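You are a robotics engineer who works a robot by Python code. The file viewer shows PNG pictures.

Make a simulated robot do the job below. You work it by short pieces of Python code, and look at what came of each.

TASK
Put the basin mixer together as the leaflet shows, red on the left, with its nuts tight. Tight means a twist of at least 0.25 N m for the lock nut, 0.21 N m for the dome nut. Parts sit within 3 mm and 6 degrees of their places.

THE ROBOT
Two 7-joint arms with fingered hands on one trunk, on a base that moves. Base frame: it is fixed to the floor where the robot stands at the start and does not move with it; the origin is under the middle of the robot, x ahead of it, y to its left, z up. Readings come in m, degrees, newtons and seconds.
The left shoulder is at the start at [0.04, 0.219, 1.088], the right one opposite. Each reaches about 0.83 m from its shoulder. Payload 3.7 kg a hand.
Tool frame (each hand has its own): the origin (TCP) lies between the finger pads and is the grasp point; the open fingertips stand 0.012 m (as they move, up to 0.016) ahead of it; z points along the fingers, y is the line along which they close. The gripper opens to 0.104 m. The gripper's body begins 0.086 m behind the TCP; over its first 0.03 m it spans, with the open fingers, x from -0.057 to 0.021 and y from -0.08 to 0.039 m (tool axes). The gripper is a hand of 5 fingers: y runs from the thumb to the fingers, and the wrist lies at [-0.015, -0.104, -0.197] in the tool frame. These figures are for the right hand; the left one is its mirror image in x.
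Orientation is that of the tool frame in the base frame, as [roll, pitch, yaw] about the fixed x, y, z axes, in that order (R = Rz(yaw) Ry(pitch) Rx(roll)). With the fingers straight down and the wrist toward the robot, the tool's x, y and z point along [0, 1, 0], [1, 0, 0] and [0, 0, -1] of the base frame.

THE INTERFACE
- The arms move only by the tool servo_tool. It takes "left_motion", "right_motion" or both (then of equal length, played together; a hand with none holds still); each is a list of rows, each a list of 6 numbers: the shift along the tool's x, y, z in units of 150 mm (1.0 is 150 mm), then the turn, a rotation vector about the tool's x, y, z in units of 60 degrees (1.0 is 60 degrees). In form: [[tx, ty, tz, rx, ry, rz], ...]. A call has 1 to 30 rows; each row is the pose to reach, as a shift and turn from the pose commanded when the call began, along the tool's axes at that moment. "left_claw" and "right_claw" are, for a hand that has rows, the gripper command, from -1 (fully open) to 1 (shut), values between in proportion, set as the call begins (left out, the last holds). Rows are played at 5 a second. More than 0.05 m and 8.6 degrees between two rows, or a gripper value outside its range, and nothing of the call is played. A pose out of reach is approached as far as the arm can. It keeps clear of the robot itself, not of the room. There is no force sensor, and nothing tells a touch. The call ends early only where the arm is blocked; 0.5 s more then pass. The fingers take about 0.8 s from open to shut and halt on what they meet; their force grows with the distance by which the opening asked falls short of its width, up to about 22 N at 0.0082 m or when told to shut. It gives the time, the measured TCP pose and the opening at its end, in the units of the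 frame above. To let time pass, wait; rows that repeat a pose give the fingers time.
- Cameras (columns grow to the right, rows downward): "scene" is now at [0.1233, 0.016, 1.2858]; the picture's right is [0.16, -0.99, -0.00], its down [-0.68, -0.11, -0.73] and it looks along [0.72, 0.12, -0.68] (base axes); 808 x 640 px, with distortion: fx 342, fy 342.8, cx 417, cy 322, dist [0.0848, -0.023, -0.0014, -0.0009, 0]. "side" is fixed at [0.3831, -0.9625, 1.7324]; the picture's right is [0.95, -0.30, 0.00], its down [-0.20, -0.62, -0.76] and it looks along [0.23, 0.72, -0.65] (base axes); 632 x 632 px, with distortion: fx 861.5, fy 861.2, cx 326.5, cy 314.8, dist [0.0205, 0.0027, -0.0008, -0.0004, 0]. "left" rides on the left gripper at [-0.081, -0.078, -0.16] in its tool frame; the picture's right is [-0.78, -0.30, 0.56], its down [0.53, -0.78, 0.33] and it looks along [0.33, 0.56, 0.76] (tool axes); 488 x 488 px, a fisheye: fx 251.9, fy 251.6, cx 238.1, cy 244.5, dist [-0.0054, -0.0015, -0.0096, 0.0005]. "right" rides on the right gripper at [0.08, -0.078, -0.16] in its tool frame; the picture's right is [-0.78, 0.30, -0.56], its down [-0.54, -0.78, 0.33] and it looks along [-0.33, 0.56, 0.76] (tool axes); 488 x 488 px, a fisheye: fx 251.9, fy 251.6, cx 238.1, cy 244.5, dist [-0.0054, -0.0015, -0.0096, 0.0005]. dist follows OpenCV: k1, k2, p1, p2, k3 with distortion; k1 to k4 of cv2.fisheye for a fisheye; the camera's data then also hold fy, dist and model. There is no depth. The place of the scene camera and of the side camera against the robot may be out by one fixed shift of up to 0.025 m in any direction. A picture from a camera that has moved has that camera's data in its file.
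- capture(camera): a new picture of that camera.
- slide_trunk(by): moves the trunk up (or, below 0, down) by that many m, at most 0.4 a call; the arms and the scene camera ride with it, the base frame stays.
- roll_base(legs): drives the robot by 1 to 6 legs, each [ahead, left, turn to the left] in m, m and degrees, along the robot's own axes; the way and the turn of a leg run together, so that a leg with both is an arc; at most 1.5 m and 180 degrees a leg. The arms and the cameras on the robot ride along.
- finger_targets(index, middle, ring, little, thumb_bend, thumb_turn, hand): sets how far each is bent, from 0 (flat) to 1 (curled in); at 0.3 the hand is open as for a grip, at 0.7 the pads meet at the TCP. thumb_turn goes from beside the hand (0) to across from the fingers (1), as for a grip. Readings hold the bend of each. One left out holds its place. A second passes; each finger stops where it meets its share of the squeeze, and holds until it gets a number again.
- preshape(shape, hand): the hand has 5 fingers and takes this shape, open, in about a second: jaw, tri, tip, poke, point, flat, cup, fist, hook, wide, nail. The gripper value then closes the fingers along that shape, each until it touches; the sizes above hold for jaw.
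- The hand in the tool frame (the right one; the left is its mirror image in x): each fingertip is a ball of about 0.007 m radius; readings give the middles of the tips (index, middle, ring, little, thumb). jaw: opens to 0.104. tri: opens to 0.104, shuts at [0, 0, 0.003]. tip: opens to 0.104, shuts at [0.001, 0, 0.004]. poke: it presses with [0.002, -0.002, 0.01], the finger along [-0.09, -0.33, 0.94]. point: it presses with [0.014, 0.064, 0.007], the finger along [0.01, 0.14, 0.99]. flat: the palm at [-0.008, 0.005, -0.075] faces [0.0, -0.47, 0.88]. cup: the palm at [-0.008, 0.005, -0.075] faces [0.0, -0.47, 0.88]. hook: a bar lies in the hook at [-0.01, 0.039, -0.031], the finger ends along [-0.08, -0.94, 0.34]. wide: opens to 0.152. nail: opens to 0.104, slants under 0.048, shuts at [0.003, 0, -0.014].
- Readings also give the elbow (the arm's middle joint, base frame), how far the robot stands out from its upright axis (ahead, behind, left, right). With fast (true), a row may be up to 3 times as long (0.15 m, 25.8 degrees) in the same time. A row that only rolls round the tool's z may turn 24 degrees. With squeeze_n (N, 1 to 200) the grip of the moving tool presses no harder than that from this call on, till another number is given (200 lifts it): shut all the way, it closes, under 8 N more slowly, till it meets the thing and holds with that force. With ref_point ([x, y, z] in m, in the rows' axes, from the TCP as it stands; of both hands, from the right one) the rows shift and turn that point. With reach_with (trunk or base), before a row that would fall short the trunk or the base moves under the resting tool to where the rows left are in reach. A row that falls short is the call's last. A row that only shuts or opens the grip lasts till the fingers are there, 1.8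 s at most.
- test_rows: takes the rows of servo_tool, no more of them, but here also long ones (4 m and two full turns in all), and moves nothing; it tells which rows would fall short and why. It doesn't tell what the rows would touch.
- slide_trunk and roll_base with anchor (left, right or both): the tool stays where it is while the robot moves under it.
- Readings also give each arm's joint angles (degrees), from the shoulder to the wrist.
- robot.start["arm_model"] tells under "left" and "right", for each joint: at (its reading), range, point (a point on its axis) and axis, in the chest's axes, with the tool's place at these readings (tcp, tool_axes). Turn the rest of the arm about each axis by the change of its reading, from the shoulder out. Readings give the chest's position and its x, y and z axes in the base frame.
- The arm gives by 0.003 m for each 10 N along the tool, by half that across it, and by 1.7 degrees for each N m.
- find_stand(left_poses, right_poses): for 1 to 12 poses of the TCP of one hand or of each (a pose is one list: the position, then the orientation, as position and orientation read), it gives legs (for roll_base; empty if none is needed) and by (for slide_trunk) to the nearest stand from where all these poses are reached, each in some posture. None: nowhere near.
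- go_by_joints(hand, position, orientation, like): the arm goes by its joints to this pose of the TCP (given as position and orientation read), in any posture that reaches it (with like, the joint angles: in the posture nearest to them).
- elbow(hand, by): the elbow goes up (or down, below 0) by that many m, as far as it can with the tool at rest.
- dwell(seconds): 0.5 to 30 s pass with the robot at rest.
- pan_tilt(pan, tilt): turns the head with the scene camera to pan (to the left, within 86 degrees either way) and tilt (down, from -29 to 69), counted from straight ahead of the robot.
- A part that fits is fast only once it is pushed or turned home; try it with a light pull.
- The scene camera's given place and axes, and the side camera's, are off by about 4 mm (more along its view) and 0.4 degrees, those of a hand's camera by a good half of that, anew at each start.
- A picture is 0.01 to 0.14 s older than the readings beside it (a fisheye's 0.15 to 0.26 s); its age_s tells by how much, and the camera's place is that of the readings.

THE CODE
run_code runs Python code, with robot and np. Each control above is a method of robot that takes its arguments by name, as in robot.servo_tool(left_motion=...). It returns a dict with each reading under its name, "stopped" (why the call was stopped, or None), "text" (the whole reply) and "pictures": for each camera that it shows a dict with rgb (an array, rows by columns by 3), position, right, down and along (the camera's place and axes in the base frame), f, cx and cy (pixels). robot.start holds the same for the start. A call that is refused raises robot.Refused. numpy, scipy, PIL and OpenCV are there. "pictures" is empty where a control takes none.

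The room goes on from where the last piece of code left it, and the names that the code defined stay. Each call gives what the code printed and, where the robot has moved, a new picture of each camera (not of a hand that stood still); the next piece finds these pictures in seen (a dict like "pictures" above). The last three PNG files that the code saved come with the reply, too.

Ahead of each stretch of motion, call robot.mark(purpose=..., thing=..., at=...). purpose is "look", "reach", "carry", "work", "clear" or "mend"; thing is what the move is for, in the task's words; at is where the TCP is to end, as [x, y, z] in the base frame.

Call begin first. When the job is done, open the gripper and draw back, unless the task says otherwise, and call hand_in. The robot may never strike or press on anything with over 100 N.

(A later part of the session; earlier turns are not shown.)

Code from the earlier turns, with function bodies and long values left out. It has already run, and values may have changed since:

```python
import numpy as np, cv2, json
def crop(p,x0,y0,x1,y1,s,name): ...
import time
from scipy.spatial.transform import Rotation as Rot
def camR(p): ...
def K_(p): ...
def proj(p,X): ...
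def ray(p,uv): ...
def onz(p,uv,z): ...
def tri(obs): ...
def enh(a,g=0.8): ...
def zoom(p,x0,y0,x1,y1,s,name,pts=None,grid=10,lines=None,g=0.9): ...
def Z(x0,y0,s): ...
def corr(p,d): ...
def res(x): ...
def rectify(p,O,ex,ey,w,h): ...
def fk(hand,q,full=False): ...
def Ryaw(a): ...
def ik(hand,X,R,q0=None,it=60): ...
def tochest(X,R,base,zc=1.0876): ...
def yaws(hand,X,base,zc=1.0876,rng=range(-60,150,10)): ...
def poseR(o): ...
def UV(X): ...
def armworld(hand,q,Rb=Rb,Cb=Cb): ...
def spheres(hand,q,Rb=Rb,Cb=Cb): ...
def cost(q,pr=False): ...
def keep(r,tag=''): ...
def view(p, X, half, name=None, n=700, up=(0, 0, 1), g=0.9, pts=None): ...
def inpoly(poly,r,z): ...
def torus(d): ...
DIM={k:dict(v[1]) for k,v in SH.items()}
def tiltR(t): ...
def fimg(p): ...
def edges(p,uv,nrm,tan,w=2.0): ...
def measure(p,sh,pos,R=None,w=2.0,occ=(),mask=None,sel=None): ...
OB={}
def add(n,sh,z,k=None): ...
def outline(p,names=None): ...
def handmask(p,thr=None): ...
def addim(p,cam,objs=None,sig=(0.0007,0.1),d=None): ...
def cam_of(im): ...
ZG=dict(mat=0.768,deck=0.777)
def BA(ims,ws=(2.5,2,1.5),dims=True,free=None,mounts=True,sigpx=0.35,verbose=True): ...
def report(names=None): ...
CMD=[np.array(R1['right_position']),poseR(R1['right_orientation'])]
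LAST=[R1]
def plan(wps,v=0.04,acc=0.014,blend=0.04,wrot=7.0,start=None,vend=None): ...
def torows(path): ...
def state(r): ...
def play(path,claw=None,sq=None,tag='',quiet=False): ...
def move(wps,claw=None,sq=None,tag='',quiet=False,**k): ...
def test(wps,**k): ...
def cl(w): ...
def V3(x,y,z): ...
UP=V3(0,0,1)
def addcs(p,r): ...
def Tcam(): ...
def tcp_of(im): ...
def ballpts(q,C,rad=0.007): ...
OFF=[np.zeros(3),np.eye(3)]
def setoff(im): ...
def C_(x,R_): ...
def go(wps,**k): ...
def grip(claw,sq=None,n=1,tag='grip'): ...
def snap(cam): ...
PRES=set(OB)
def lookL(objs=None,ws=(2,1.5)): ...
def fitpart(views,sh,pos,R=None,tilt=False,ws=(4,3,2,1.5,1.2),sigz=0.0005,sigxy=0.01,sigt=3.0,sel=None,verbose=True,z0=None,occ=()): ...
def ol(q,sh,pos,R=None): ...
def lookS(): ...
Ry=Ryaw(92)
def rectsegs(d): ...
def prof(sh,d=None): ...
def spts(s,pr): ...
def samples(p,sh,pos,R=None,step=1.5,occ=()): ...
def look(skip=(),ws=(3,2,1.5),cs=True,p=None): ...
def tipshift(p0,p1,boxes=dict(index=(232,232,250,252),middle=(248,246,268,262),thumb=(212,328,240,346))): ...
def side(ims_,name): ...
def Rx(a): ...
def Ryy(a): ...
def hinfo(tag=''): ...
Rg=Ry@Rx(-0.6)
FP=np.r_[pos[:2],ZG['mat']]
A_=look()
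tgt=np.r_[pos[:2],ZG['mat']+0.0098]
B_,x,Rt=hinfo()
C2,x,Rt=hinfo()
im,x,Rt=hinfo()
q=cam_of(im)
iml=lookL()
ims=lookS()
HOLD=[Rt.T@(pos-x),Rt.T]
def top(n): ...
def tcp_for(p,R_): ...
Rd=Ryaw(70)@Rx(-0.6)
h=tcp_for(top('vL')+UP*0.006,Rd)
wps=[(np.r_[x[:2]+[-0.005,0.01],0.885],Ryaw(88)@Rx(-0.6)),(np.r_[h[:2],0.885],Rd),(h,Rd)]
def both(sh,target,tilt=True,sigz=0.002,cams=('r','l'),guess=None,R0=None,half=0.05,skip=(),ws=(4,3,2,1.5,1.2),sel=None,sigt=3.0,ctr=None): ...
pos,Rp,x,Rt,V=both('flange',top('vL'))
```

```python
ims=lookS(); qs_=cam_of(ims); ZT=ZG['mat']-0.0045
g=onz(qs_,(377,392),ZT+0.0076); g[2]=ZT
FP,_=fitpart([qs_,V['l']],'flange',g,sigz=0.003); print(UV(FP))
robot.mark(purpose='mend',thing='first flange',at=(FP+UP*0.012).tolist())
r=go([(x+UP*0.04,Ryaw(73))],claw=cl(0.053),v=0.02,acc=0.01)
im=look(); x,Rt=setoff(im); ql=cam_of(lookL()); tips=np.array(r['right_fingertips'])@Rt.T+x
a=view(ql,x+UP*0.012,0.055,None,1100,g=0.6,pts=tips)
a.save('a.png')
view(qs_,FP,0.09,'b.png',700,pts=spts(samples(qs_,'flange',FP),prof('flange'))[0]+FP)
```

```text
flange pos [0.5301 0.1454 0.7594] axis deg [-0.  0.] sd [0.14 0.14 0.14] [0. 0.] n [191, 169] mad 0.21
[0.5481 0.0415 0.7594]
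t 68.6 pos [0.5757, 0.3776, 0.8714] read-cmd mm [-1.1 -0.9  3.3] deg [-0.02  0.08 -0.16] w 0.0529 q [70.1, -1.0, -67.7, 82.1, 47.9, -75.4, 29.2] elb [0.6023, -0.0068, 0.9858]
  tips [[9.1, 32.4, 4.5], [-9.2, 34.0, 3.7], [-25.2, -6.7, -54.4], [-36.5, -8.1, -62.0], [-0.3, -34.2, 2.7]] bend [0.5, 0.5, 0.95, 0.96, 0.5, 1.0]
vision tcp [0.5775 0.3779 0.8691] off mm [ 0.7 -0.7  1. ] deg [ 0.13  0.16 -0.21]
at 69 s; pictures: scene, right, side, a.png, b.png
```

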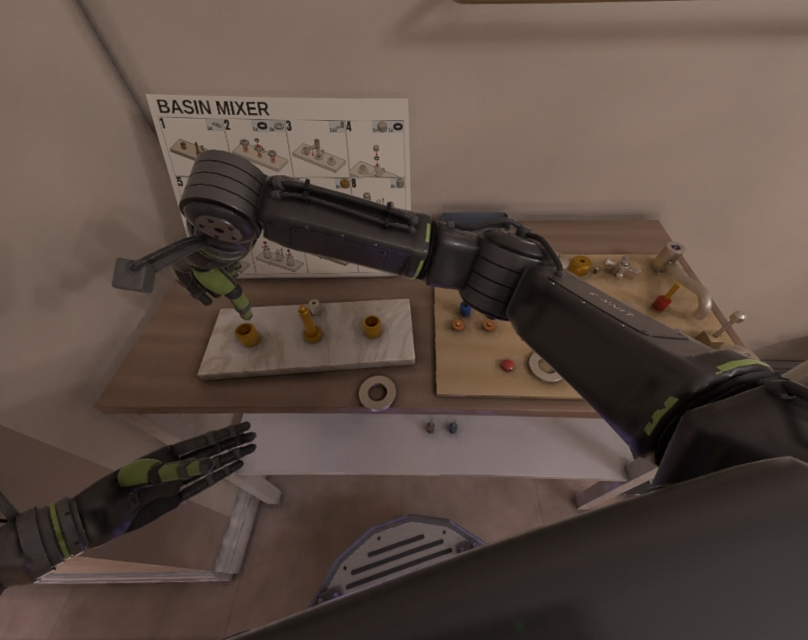

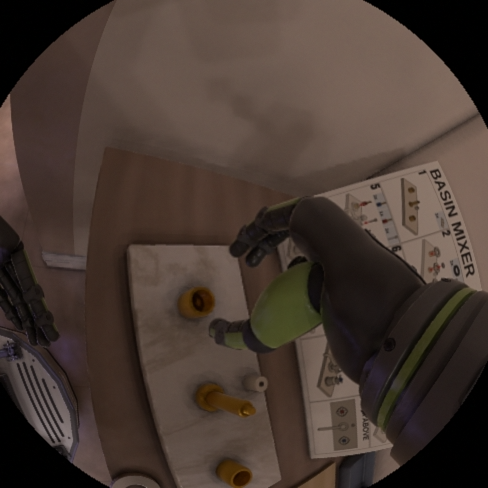

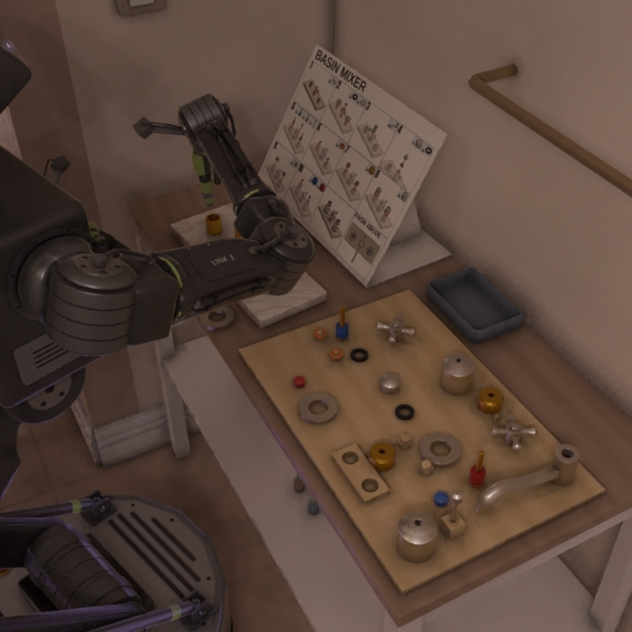

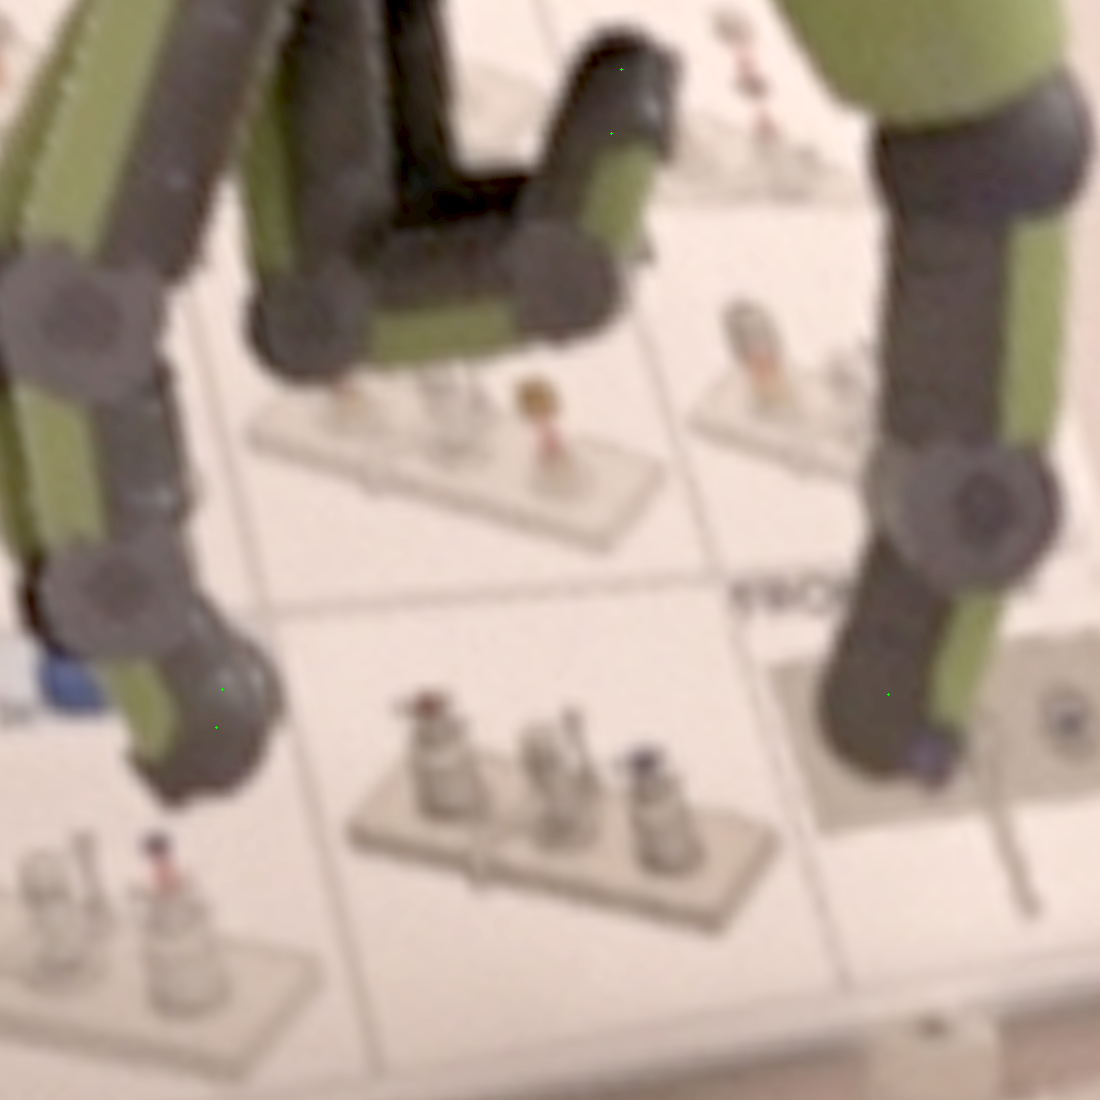

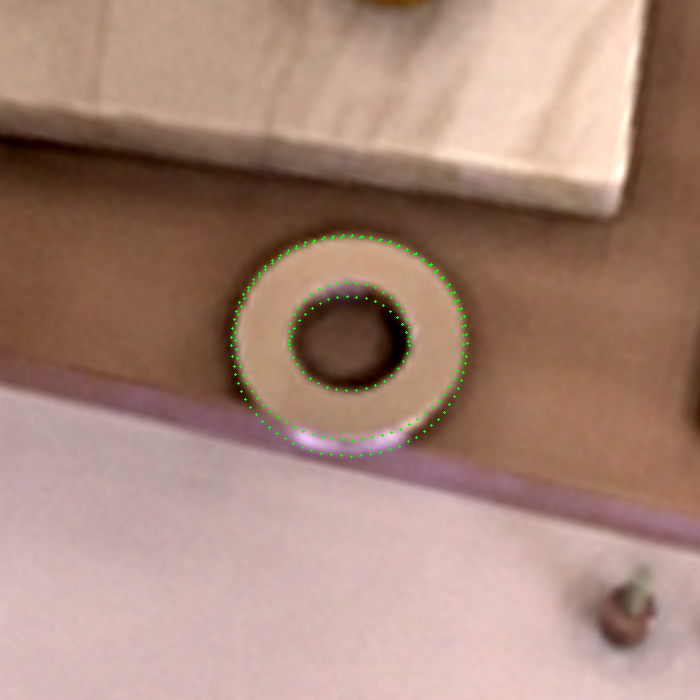

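```python
ZT=FP[2]; Ry=Ryaw(72); Rg=Ry@Rx(-0.6)
robot.mark(purpose='mend',thing='first flange',at=(FP+UP*0.012).tolist())
r=go([(V3(0.56,0.30,0.89),Ry),(np.r_[FP[:2]+[0.003,0.01],0.87],Ry),(FP+UP*0.03,Rg)],claw=cl(0.062),v=0.035,acc=0.01,vend=0.006)
im=look(); x,Rt=setoff(im); q=cam_of(im); ql=cam_of(lookL()); qs_=cam_of(lookS())
pos,Rp=fitpart([q,ql,qs_],'flange',FP,sigz=0.002); print('in tool',Rt.T@(pos-x))
u,v=proj(q,pos)
side([zoom(q,u-65,v-70,u+65,v+70,5.5,None,grid=0,g=0.7),view(ql,pos+UP*0.01,0.05,None,770,g=0.7)],'a.png')
```

```text
t 72.0 pos [0.5282, 0.1454, 0.7899] read-cmd mm [-1.3 -0.6  1.5] deg [ 0.07 -0.03 -0.11] w 0.0623 q [49.2, 37.2, -70.9, 133.0, 36.4, -76.5, 40.9] elb [0.6089, -0.2298, 0.9205]
  tips [[8.8, 37.9, 4.1], [-8.6, 37.7, 3.4], [-25.2, -6.7, -54.4], [-36.5, -8.1, -62.0], [-0.6, -38.7, 3.2]] bend [0.46, 0.46, 0.95, 0.96, 0.46, 1.0]
vision tcp [0.5285 0.1443 0.7899] off mm [-1.  -1.7  1.5] deg [0.07 0.03 0.01]
flange pos [0.5307 0.1456 0.7589] axis deg [-0.  0.] sd [0.1  0.07 0.13] [0. 0.] n [339, 136, 63] mad 0.25
in tool [-0.0016  0.0016  0.0311]
at 72 s; pictures: scene, right, side, a.png
```

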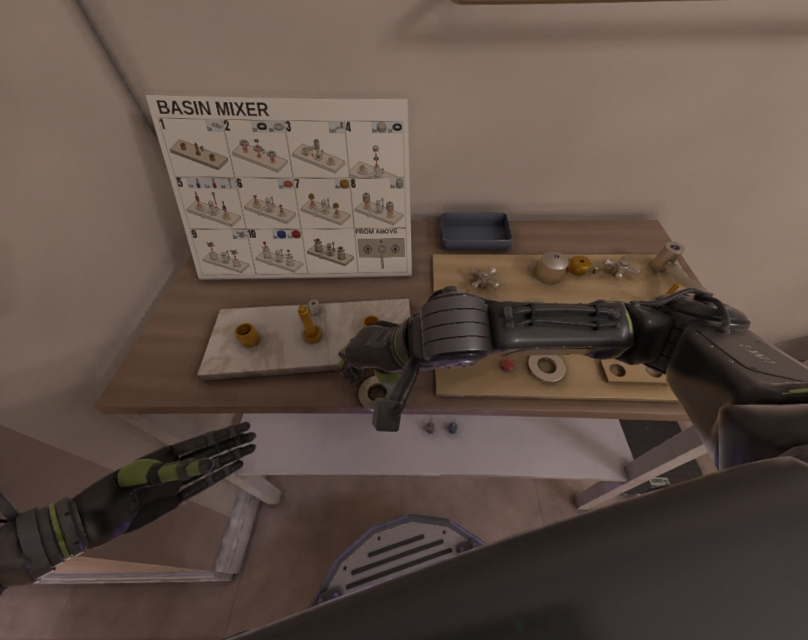

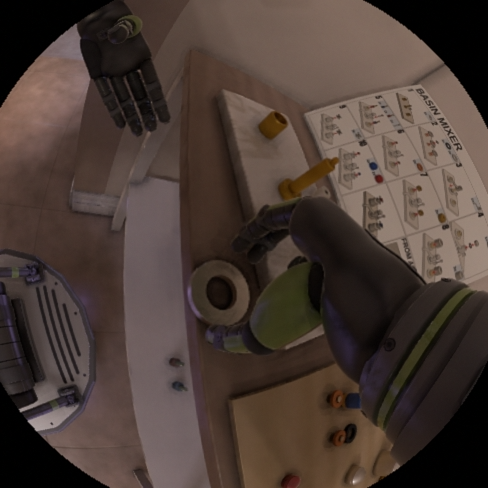

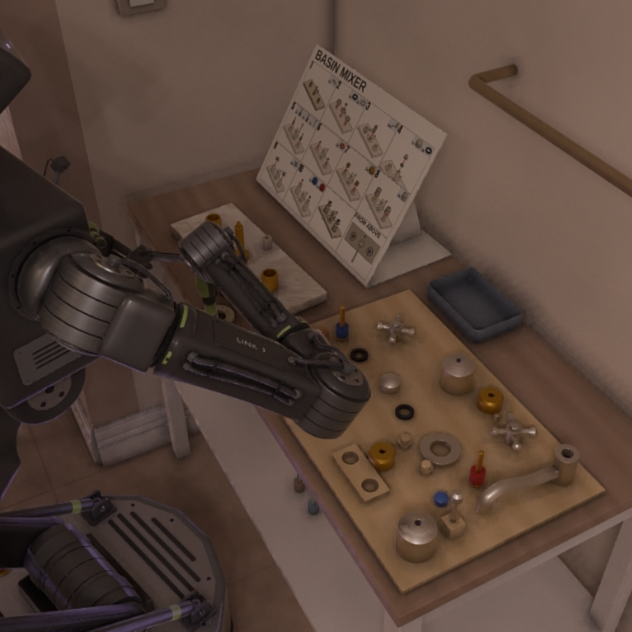

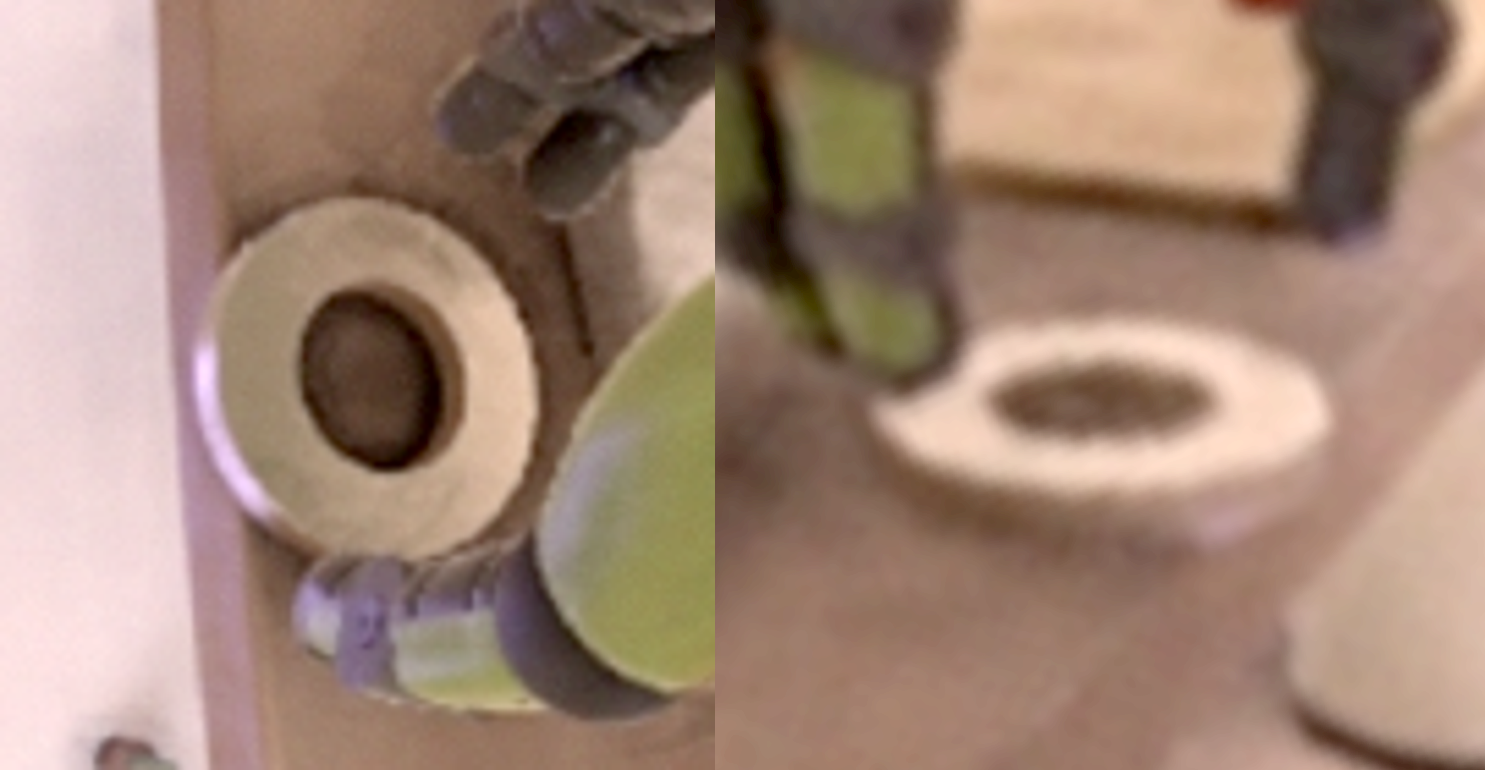

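```python
FP=pos.copy()
def hgt(z0,tag=''):
    m=look(); x,Rt=tcp_of(m); print(tag,'height %.2f'%((x[2]-z0)*1e3),'off',((x-CMD[0])*1e3).round(1),Rot.from_matrix(Rt@CMD[1].T).as_rotvec(degrees=True).round(2)); return m,x,Rt
tgt=FP+UP*0.0100
go([(tgt+UP*0.011,Rg),(tgt,Rg)],v=0.006,acc=0.004,vend=0.002,blend=0.004)
m,x,Rt=hgt(FP[2]); pos,Rp=fitpart([cam_of(m)],'flange',FP); print('in tool',Rt.T@(pos-x))
r=grip(cl(0.046),3.5,n=2); time.sleep(0.8)
m,x,Rt=hgt(FP[2]); pos,Rp=fitpart([cam_of(m)],'flange',FP); print('in tool',Rt.T@(pos-x)); HOLD=[Rt.T@(pos-x),Rt.T]
zoom(m['p'],180,205,310,365,5,'a.png',grid=0,g=0.6)
```

```text
t 73.5 pos [0.5309, 0.1471, 0.7718] read-cmd mm [-0.7 -0.2  4.4] deg [ 0.04 -0.07  0.11] w 0.0623 q [47.1, 37.2, -72.1, 130.7, 33.9, -73.8, 40.0] elb [0.6019, -0.2322, 0.912]
  tips [[8.8, 37.9, 4.1], [-8.6, 37.7, 3.4], [-25.2, -6.7, -54.4], [-36.5, -8.1, -62.0], [-0.9, -40.6, 3.7]] bend [0.46, 0.46, 0.95, 0.96, 0.46, 0.99]
 height 11.76 off [-1.  -0.7  3.3] [ 0.05 -0.03  0.21]
flange pos [0.5307 0.1459 0.7589] axis deg [-0. -0.] sd [0.25 0.17 0.35] [0. 0.] n [240] mad 0.23
in tool [-0.0003 -0.0008  0.0117]
t 74.6 pos [0.5309, 0.1467, 0.7718] read-cmd mm [-0.7 -0.6  4.4] deg [-0.09 -0.13  0.11] w 0.0531 q [47.1, 37.2, -72.1, 130.7, 34.0, -73.9, 39.9] elb [0.6019, -0.2322, 0.912]
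  tips [[9.1, 31.3, 3.7], [-8.9, 31.1, 4.4], [-24.7, -7.2, -58.5], [-35.7, -7.6, -63.6], [-0.2, -39.9, 3.0]] bend [0.52, 0.52, 0.97, 0.98, 0.47, 0.99]
 height 11.25 off [-0.6 -0.9  2.8] [-0.17 -0.02  0.24]
flange pos [0.5303 0.1444 0.7588] axis deg [-0. -0.] sd [0.24 0.16 0.36] [0. 0.] n [186] mad 0.2
in tool [ 0.0002 -0.0022  0.0114]
at 75 s; pictures: scene, right, side, a.png
```

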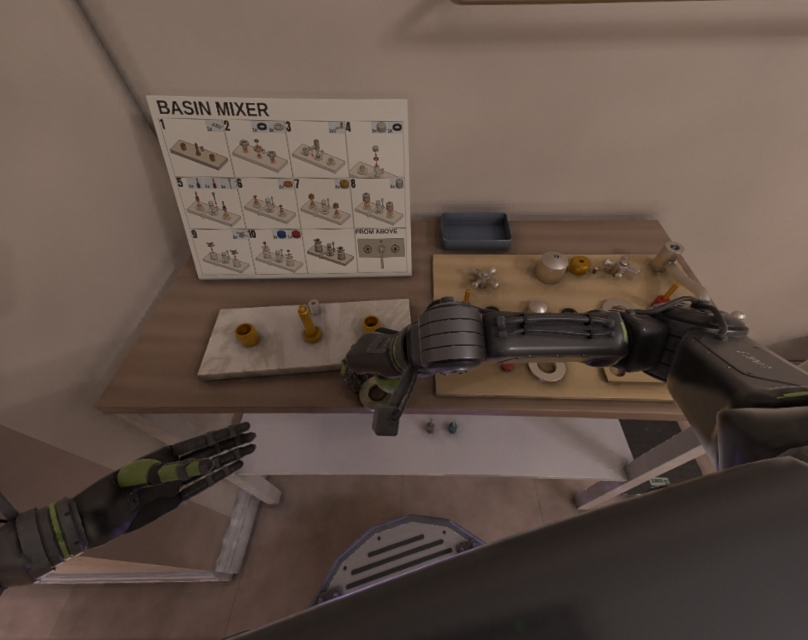

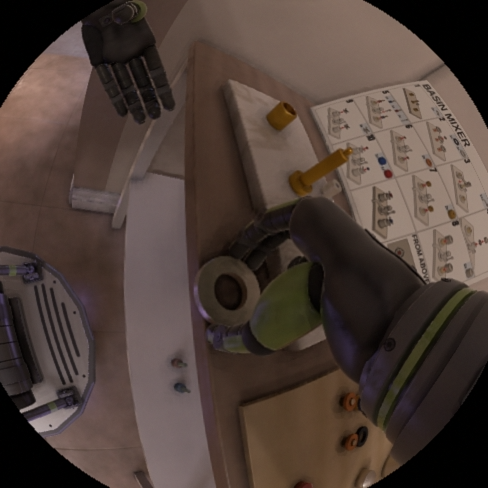

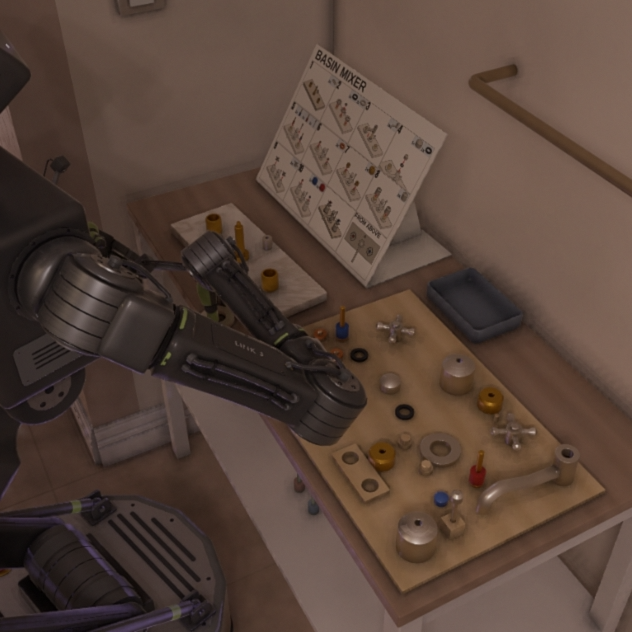

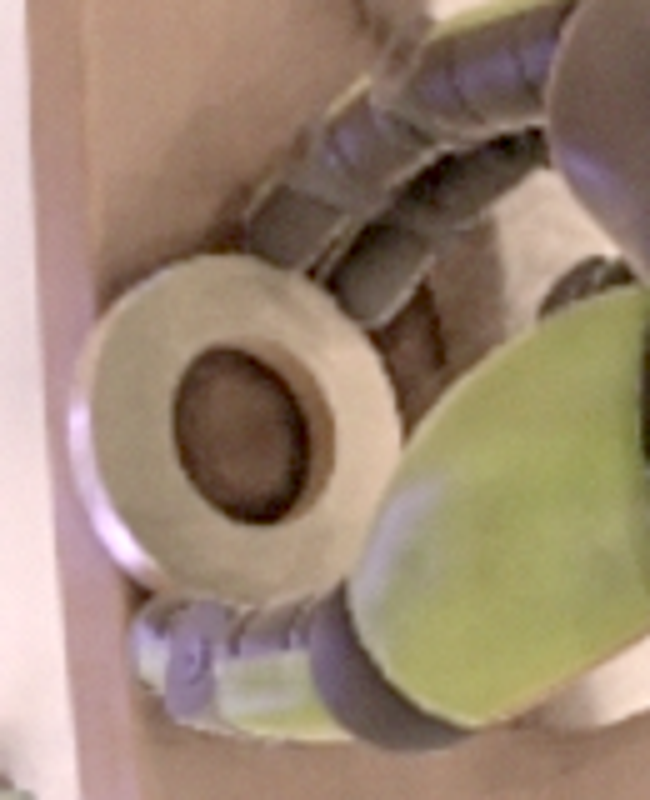

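```python
p0=CMD[0].copy()
r=play([(p0+UP*d,CMD[1]) for d in(0.001,0.0015,0.002,0.0022,0.0024)])
m,x,Rt=hgt(FP[2]); pos,Rp=fitpart([cam_of(m)],'flange',pos); print('in tool',Rt.T@(pos-x)); HOLD=[Rt.T@(pos-x),Rt.T]
p0=CMD[0].copy()
r=play([(p0+UP*d,CMD[1]) for d in(0.001,0.003,0.005)])
def inhand(sh,m,z0=0):
    x,Rt=tcp_of(m); pos,Rp=fitpart([cam_of(m),cam_of(lookL())],sh,x+Rt@HOLD[0],tilt=True,sigz=0.003); print('in tool',((Rt.T@(pos-x))*1e3).round(2),'above',round((pos[2]-z0)*1e3,1)); return pos,Rp
m1,x,Rt=hgt(FP[2]); inhand('flange',m1,FP[2])
r=keep(robot.dwell(seconds=2)); r['cmd']=(CMD[0].copy(),CMD[1]); LAST[0]=r; state(r)
m2,x,Rt=hgt(FP[2]); pos,Rp=inhand('flange',m2,FP[2])
side([zoom(k['p'],180,205,310,365,5,None,grid=0,g=0.6) for k in(m1,m2)],'a.png')
```

```text
t 75.7 pos [0.5296, 0.1468, 0.7721] read-cmd mm [-2.  -0.5  2.3] deg [-0.09 -0.13  0.11] w 0.0524 q [47.1, 37.3, -72.1, 131.0, 33.9, -74.0, 40.1] elb [0.6011, -0.2333, 0.9137]
  tips [[7.3, 30.0, 4.2], [-8.8, 30.0, 3.8], [-25.0, -5.6, -62.1], [-36.2, -6.5, -66.9], [0.4, -37.0, 3.0]] bend [0.52, 0.52, 0.99, 1.0, 0.48, 1.0]
 height 11.54 off [-0.9 -1.3  0.7] [-0.12 -0.04  0.23]
flange pos [0.5304 0.144  0.7589] axis deg [-0. -0.] sd [0.26 0.17 0.38] [0. 0.] n [181] mad 0.27
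in tool [-0.0002 -0.0021  0.0115]
t 76.6 pos [0.53, 0.1456, 0.7773] read-cmd mm [-1.6 -1.7  2.5] deg [ 0.04 -0.07  0.11] w 0.0524 q [47.4, 37.4, -71.8, 131.6, 34.4, -74.5, 40.2] elb [0.6042, -0.2337, 0.9132]
  tips [[7.3, 30.0, 4.2], [-8.8, 30.0, 3.8], [-25.0, -5.6, -62.1], [-36.2, -6.5, -66.9], [0.4, -37.0, 3.0]] bend [0.52, 0.52, 0.99, 1.0, 0.48, 1.0]
 height 14.63 off [-1.1 -1.9 -1.2] [-0.05 -0.    0.17]
flange pos [0.5295 0.1433 0.7625] axis deg [-0.  -1.2] sd [0.16 0.12 0.14] [0.4 0.4] n [91, 168] mad 0.21
in tool [ 0.37 -2.5  11.01] above 3.6
t 78.6 pos [0.53, 0.1457, 0.7774] read-cmd mm [-1.6 -1.6  2.6] deg [ 0.   -0.16  0.11] w 0.0524 q [47.4, 37.4, -71.7, 131.6, 34.4, -74.5, 40.2] elb [0.6042, -0.2337, 0.9132]
  tips [[7.3, 30.0, 4.2], [-8.8, 30.0, 3.8], [-25.0, -5.6, -62.1], [-36.2, -6.5, -66.9], [0.4, -37.0, 3.0]] bend [0.52, 0.52, 0.99, 1.0, 0.48, 1.0]
 height 16.12 off [-1.  -2.   0.3] [ 0.01 -0.08  0.22]
flange pos [0.5299 0.1431 0.7636] axis deg [-0.1 -1. ] sd [0.11 0.09 0.13] [0.3 0.3] n [173, 166] mad 0.23
in tool [ 0.   -2.37 11.36] above 4.7
at 79 s; pictures: scene, right, side, a.png
```

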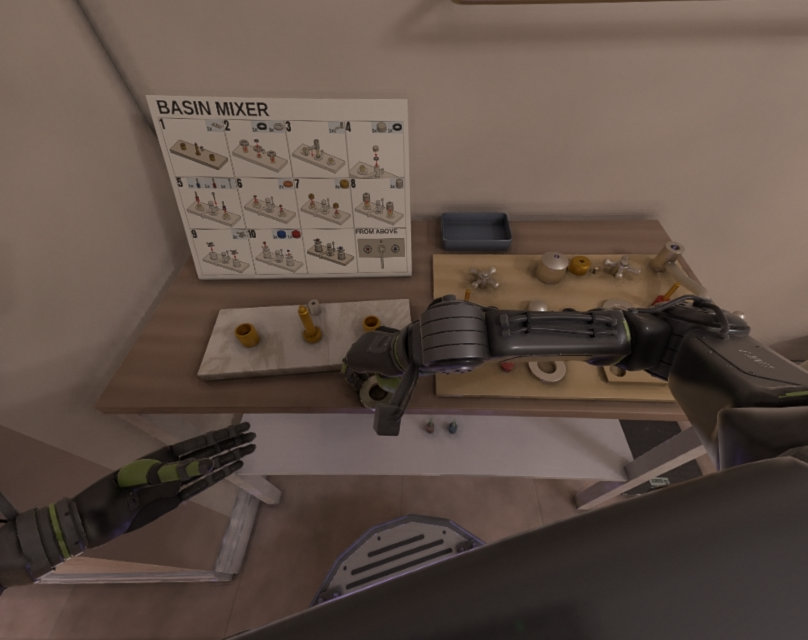

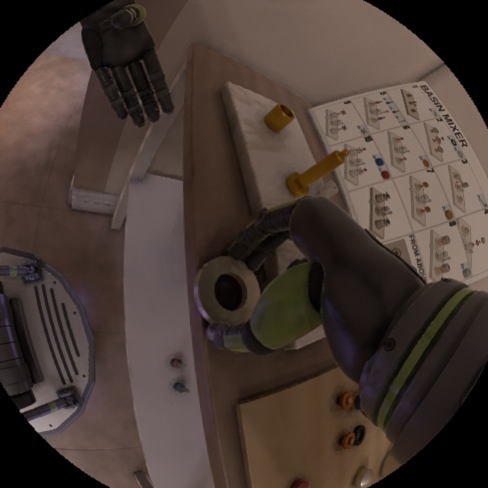

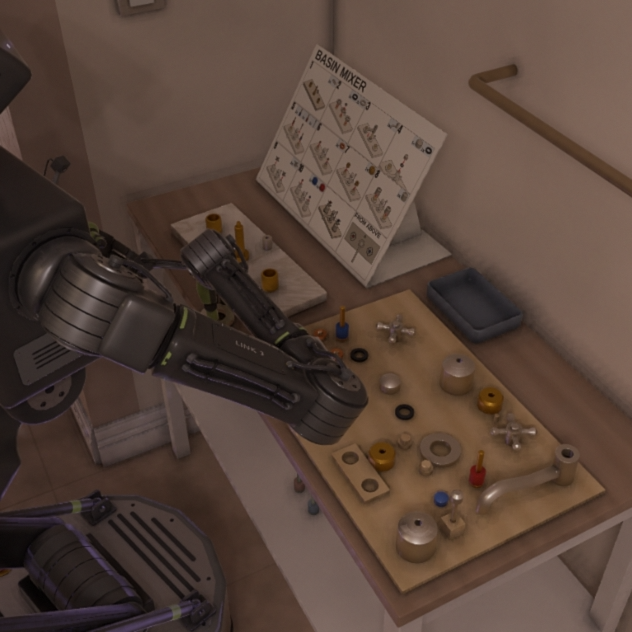

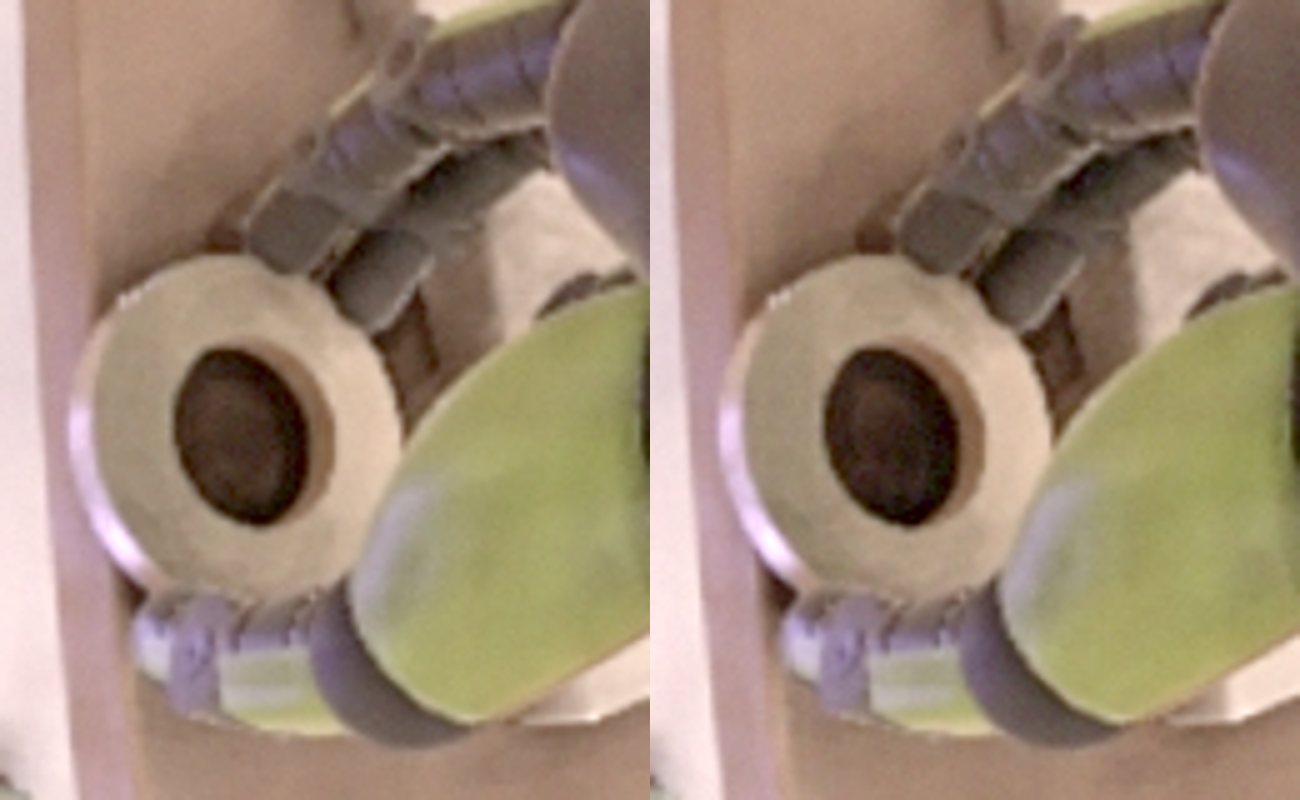

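```python
x,Rt=setoff(m2); HOLD=[Rt.T@(pos-x),Rt.T]
def move(wps,claw=None,sq=None,tag='',quiet=False,hold=1,**k):
    path=plan(wps,**k); return play(path+[path[-1]]*hold,claw,sq,tag,quiet)
Rd=Ryaw(70)@Rx(-0.6); T_=top('vR'); d=(T_-pos)*[1,1,0]; d/=np.linalg.norm(d)
robot.mark(purpose='carry',thing='first flange',at=tcp_for(OB['vR']['pos'],Rd).tolist())
pp=[np.r_[pos[:2]+d[:2]*0.004,0.786],np.r_[T_[:2]-d[:2]*0.060,0.792],np.r_[T_[:2]-d[:2]*0.049,0.817],T_+UP*0.008,T_+UP*0.004]
r=go([(tcp_for(p,Rd),Rd) for p in pp],v=0.012,acc=0.003,blend=0.012,vend=0.003)
pos,Rp,x,Rt,V=both('flange',top('vR'))
```

```text
vision tcp [0.5306 0.1453 0.775 ] off mm [-1.  -2.   0.3] deg [ 0.01 -0.08  0.22]
t 82.1 pos [0.6327, 0.1844, 0.8264] read-cmd mm [-2.4 -1.   2.1] deg [-0.08 -0.05  0.02] w 0.0519 q [58.7, 34.8, -64.6, 113.9, 51.3, -71.7, 28.3] elb [0.6314, -0.2053, 0.9524]
  tips [[7.3, 30.0, 4.2], [-8.8, 30.0, 3.8], [-25.0, -5.6, -62.1], [-36.2, -6.5, -66.9], [0.4, -37.0, 3.0]] bend [0.52, 0.52, 0.99, 1.0, 0.48, 1.0]
vision tcp [0.635  0.1843 0.827 ] off mm [-0.1 -1.1  2.7] deg [ 0.01 -0.08  0.23]
flange pos [0.6351 0.1825 0.8142] axis deg [ 0.5 -1. ] sd [0.18 0.19 0.17] [0.5 0.4] n [92, 104] mad 0.25
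in tool [-0.7 -1.9 12.8] part-target mm [1.79 1.19 5.03]
at 82 s; pictures: scene, right, side, a.png
```

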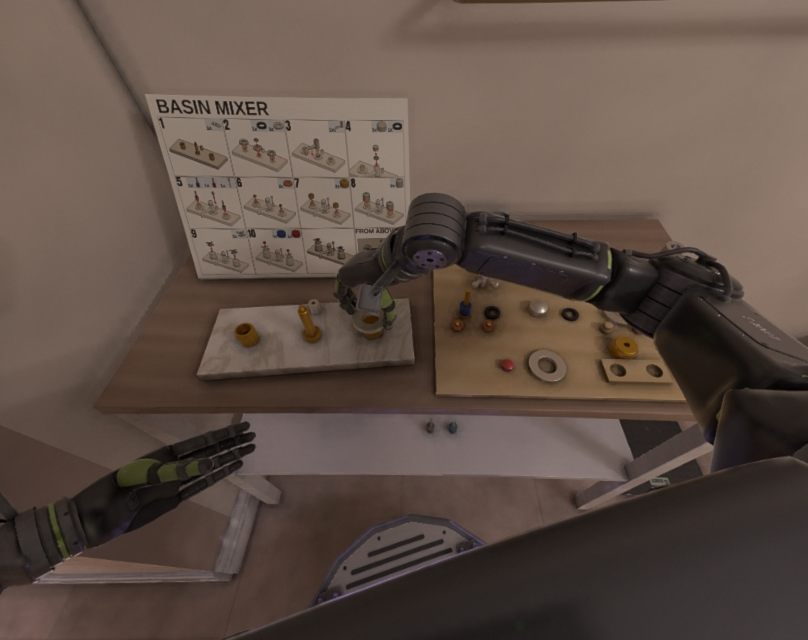

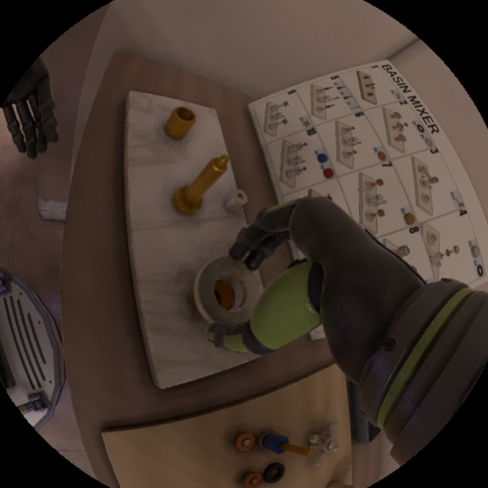

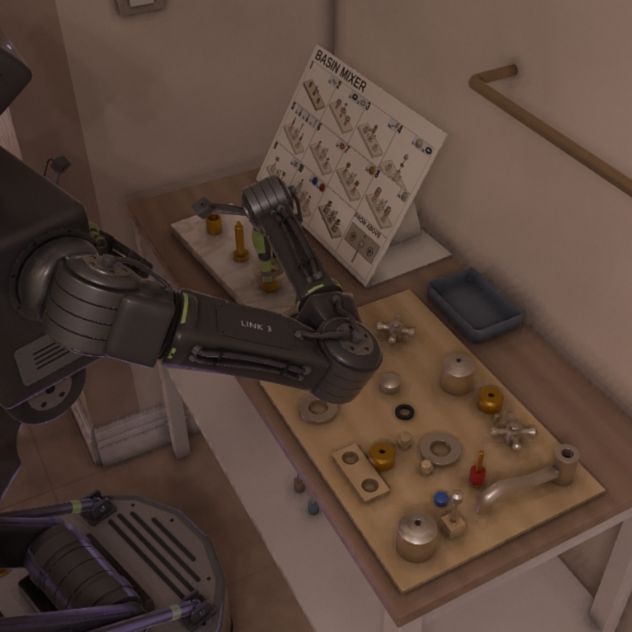

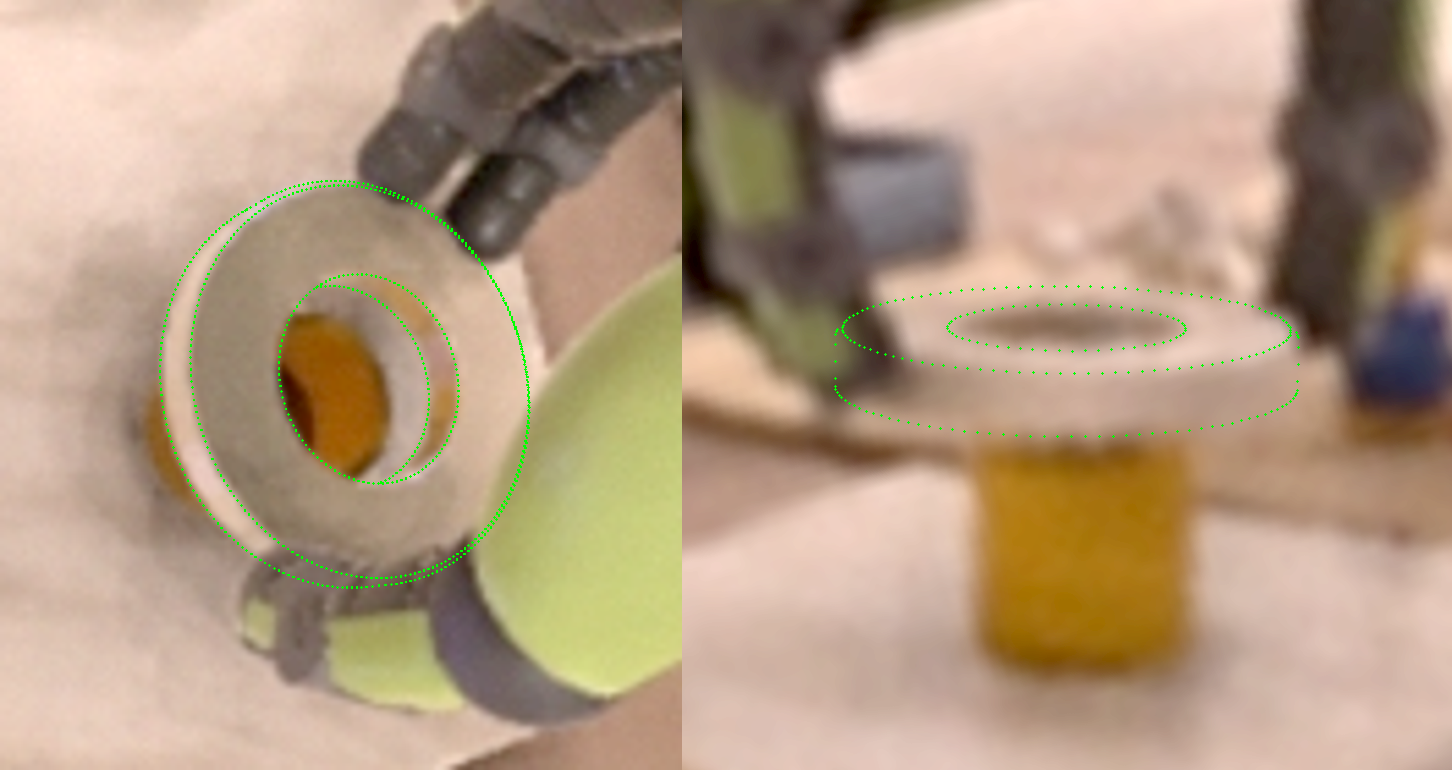

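```python
def rel(ds,R_=None,**k):
    p0=CMD[0].copy(); return move([(p0+np.asarray(d),CMD[1] if R_ is None else R_) for d in ds],**k)
HOLD=[Rt.T@(pos-x),Rt.T@Rp]
e=top('vR')-pos; dz=OB['vR']['pos'][2]-pos[2]
r=rel([e*[1,1,0.4],np.r_[e[:2],dz+0.0005]],v=0.006,acc=0.0015,blend=0.002,vend=0.003)
pos,Rp,x,Rt,V=both('flange',OB['vR']['pos'],skip=['vR'])
```

```text
t 84.2 pos [0.6312, 0.1846, 0.795] read-cmd mm [-2.1  0.4  5.8] deg [-0.08 -0.05  0.02] w 0.0508 q [55.1, 34.9, -66.3, 112.6, 47.5, -68.3, 27.9] elb [0.6211, -0.2121, 0.9403]
  tips [[7.3, 30.0, 4.2], [-8.8, 30.0, 3.8], [-25.0, -5.6, -62.1], [-36.2, -6.5, -66.9], [0.9, -35.6, 2.9]] bend [0.53, 0.52, 0.99, 1.0, 0.49, 1.0]
vision tcp [0.6324 0.1834 0.794 ] off mm [-0.9 -0.8  4.8] deg [ 0.02 -0.08  0.21]
flange pos [0.6329 0.1821 0.78  ] axis deg [ 7.4 -3.7] sd [0.22 0.17 0.29] [0.6 0.5] n [81, 66] mad 0.4
in tool [-0.9 -1.3 13.9] part-target mm [-0.42  0.8   1.46]
at 84 s; pictures: scene, right, side, a.png
```

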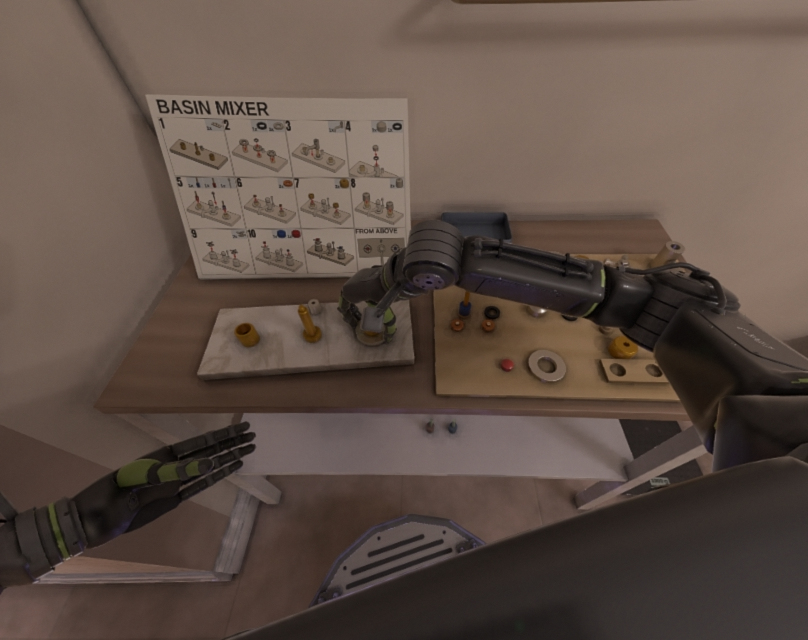

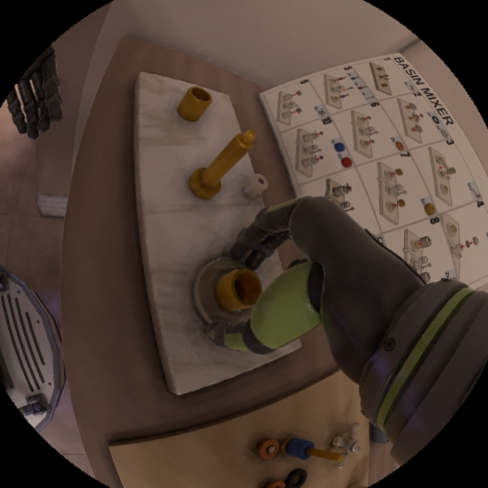

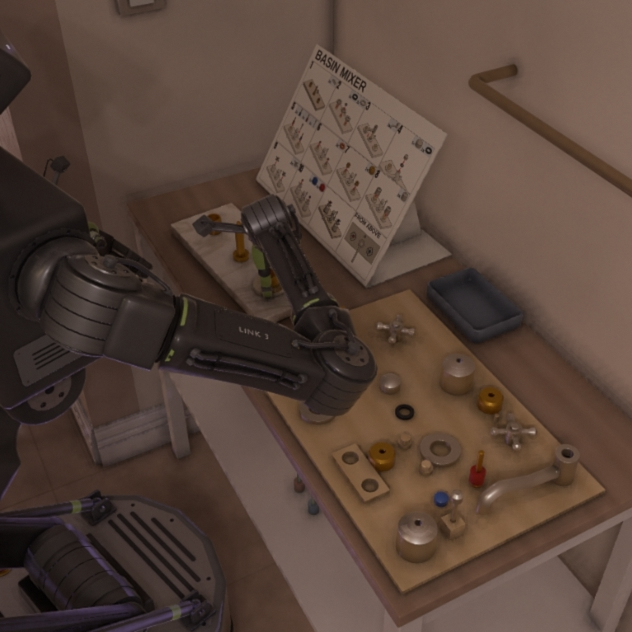

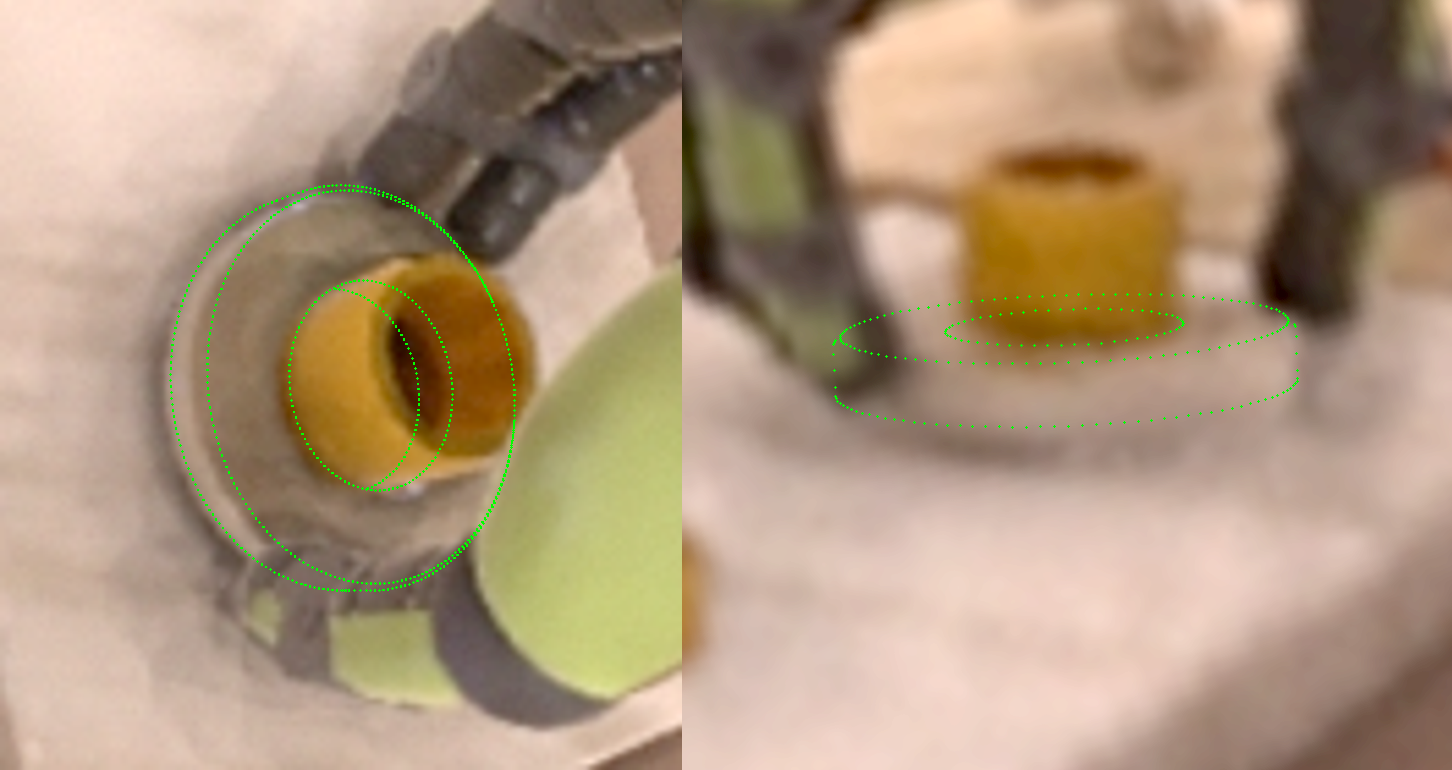

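```python
def place_ob(name,sh,pos,zg=None): OB[name]=dict(sh=sh,pos=np.array(pos,float),zg=zg); PRES.add(name)
robot.mark(purpose='clear',thing='first flange',at=(x+UP*0.06).tolist())
grip(cl(0.064),4)
OFF[0]=np.array([-0.001,-0.0015,0.001])
Ry=Ryaw(56); Rg=Ry@Rx(-0.6); FP=OB['f2']['pos'].copy()
robot.mark(purpose='reach',thing='second flange',at=(FP+UP*0.011).tolist())
r=go([(np.r_[x[:2],0.85],Ryaw(70)),(V3(0.605,0.05,0.85),Ryaw(62)),(FP+V3(0,0.01,0.07),Ry),(FP+UP*0.024,Rg)],claw=cl(0.0615),v=0.035,acc=0.01,vend=0.006)
place_ob('fR','flange',OB['vR']['pos'],'deck')
im=look(); x,Rt=setoff(im); q=cam_of(im); ql=cam_of(lookL()); qs_=cam_of(lookS())
fitpart([ql,qs_,q],'flange',OB['vR']['pos'],tilt=True,sigz=0.002,occ=[('valve',OB['vR']['pos'])])
pos,Rp=fitpart([q],'flange',FP); print('in tool',Rt.T@(pos-x))
side([view(ql,OB['vR']['pos']+UP*0.01,0.05,None,600,g=0.8),view(qs_,OB['vR']['pos']+UP*0.01,0.05,None,600,g=0.8)],'a.png')
```

```text
t 85.5 pos [0.6316, 0.1837, 0.7921] read-cmd mm [-1.7 -0.5  2.9] deg [-0.08 -0.05  0.02] w 0.0665 q [54.8, 34.9, -66.4, 112.6, 47.2, -68.0, 27.9] elb [0.6196, -0.2115, 0.9366]
  tips [[9.1, 38.1, 3.7], [-9.2, 40.4, 3.8], [-24.7, -6.0, -56.7], [-36.0, -8.1, -61.7], [0.1, -42.9, 2.8]] bend [0.46, 0.45, 0.96, 0.96, 0.43, 0.99]
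t 89.7 pos [0.6305, -0.1152, 0.7927] read-cmd mm [-1.3 -0.5  2.8] deg [ 0.05 -0.22  0.11] w 0.0613 q [36.0, 99.1, -65.4, 137.0, 54.7, -29.6, 27.7] elb [0.479, -0.4549, 1.1186]
  tips [[9.6, 36.9, 3.9], [-8.9, 38.1, 4.6], [-25.2, -7.4, -56.0], [-36.0, -8.1, -61.7], [0.4, -38.7, 1.9]] bend [0.47, 0.46, 0.95, 0.96, 0.46, 1.0]
vision tcp [ 0.6319 -0.1168  0.7907] off mm [ 0.2 -2.1  0.8] deg [ 0.04 -0.12  0.31]
flange pos [0.633  0.1809 0.779 ] axis deg [ 0.  -0.3] sd [0.17 0.19 0.14] [0.4 0.4] n [111, 138, 138] mad 0.29
flange pos [ 0.6314 -0.116   0.7663] axis deg [0. 0.] sd [0.23 0.09 0.32] [0. 0.] n [370] mad 0.33
in tool [0.0009 0.0001 0.0244]
at 90 s; pictures: scene, right, side, a.png
```

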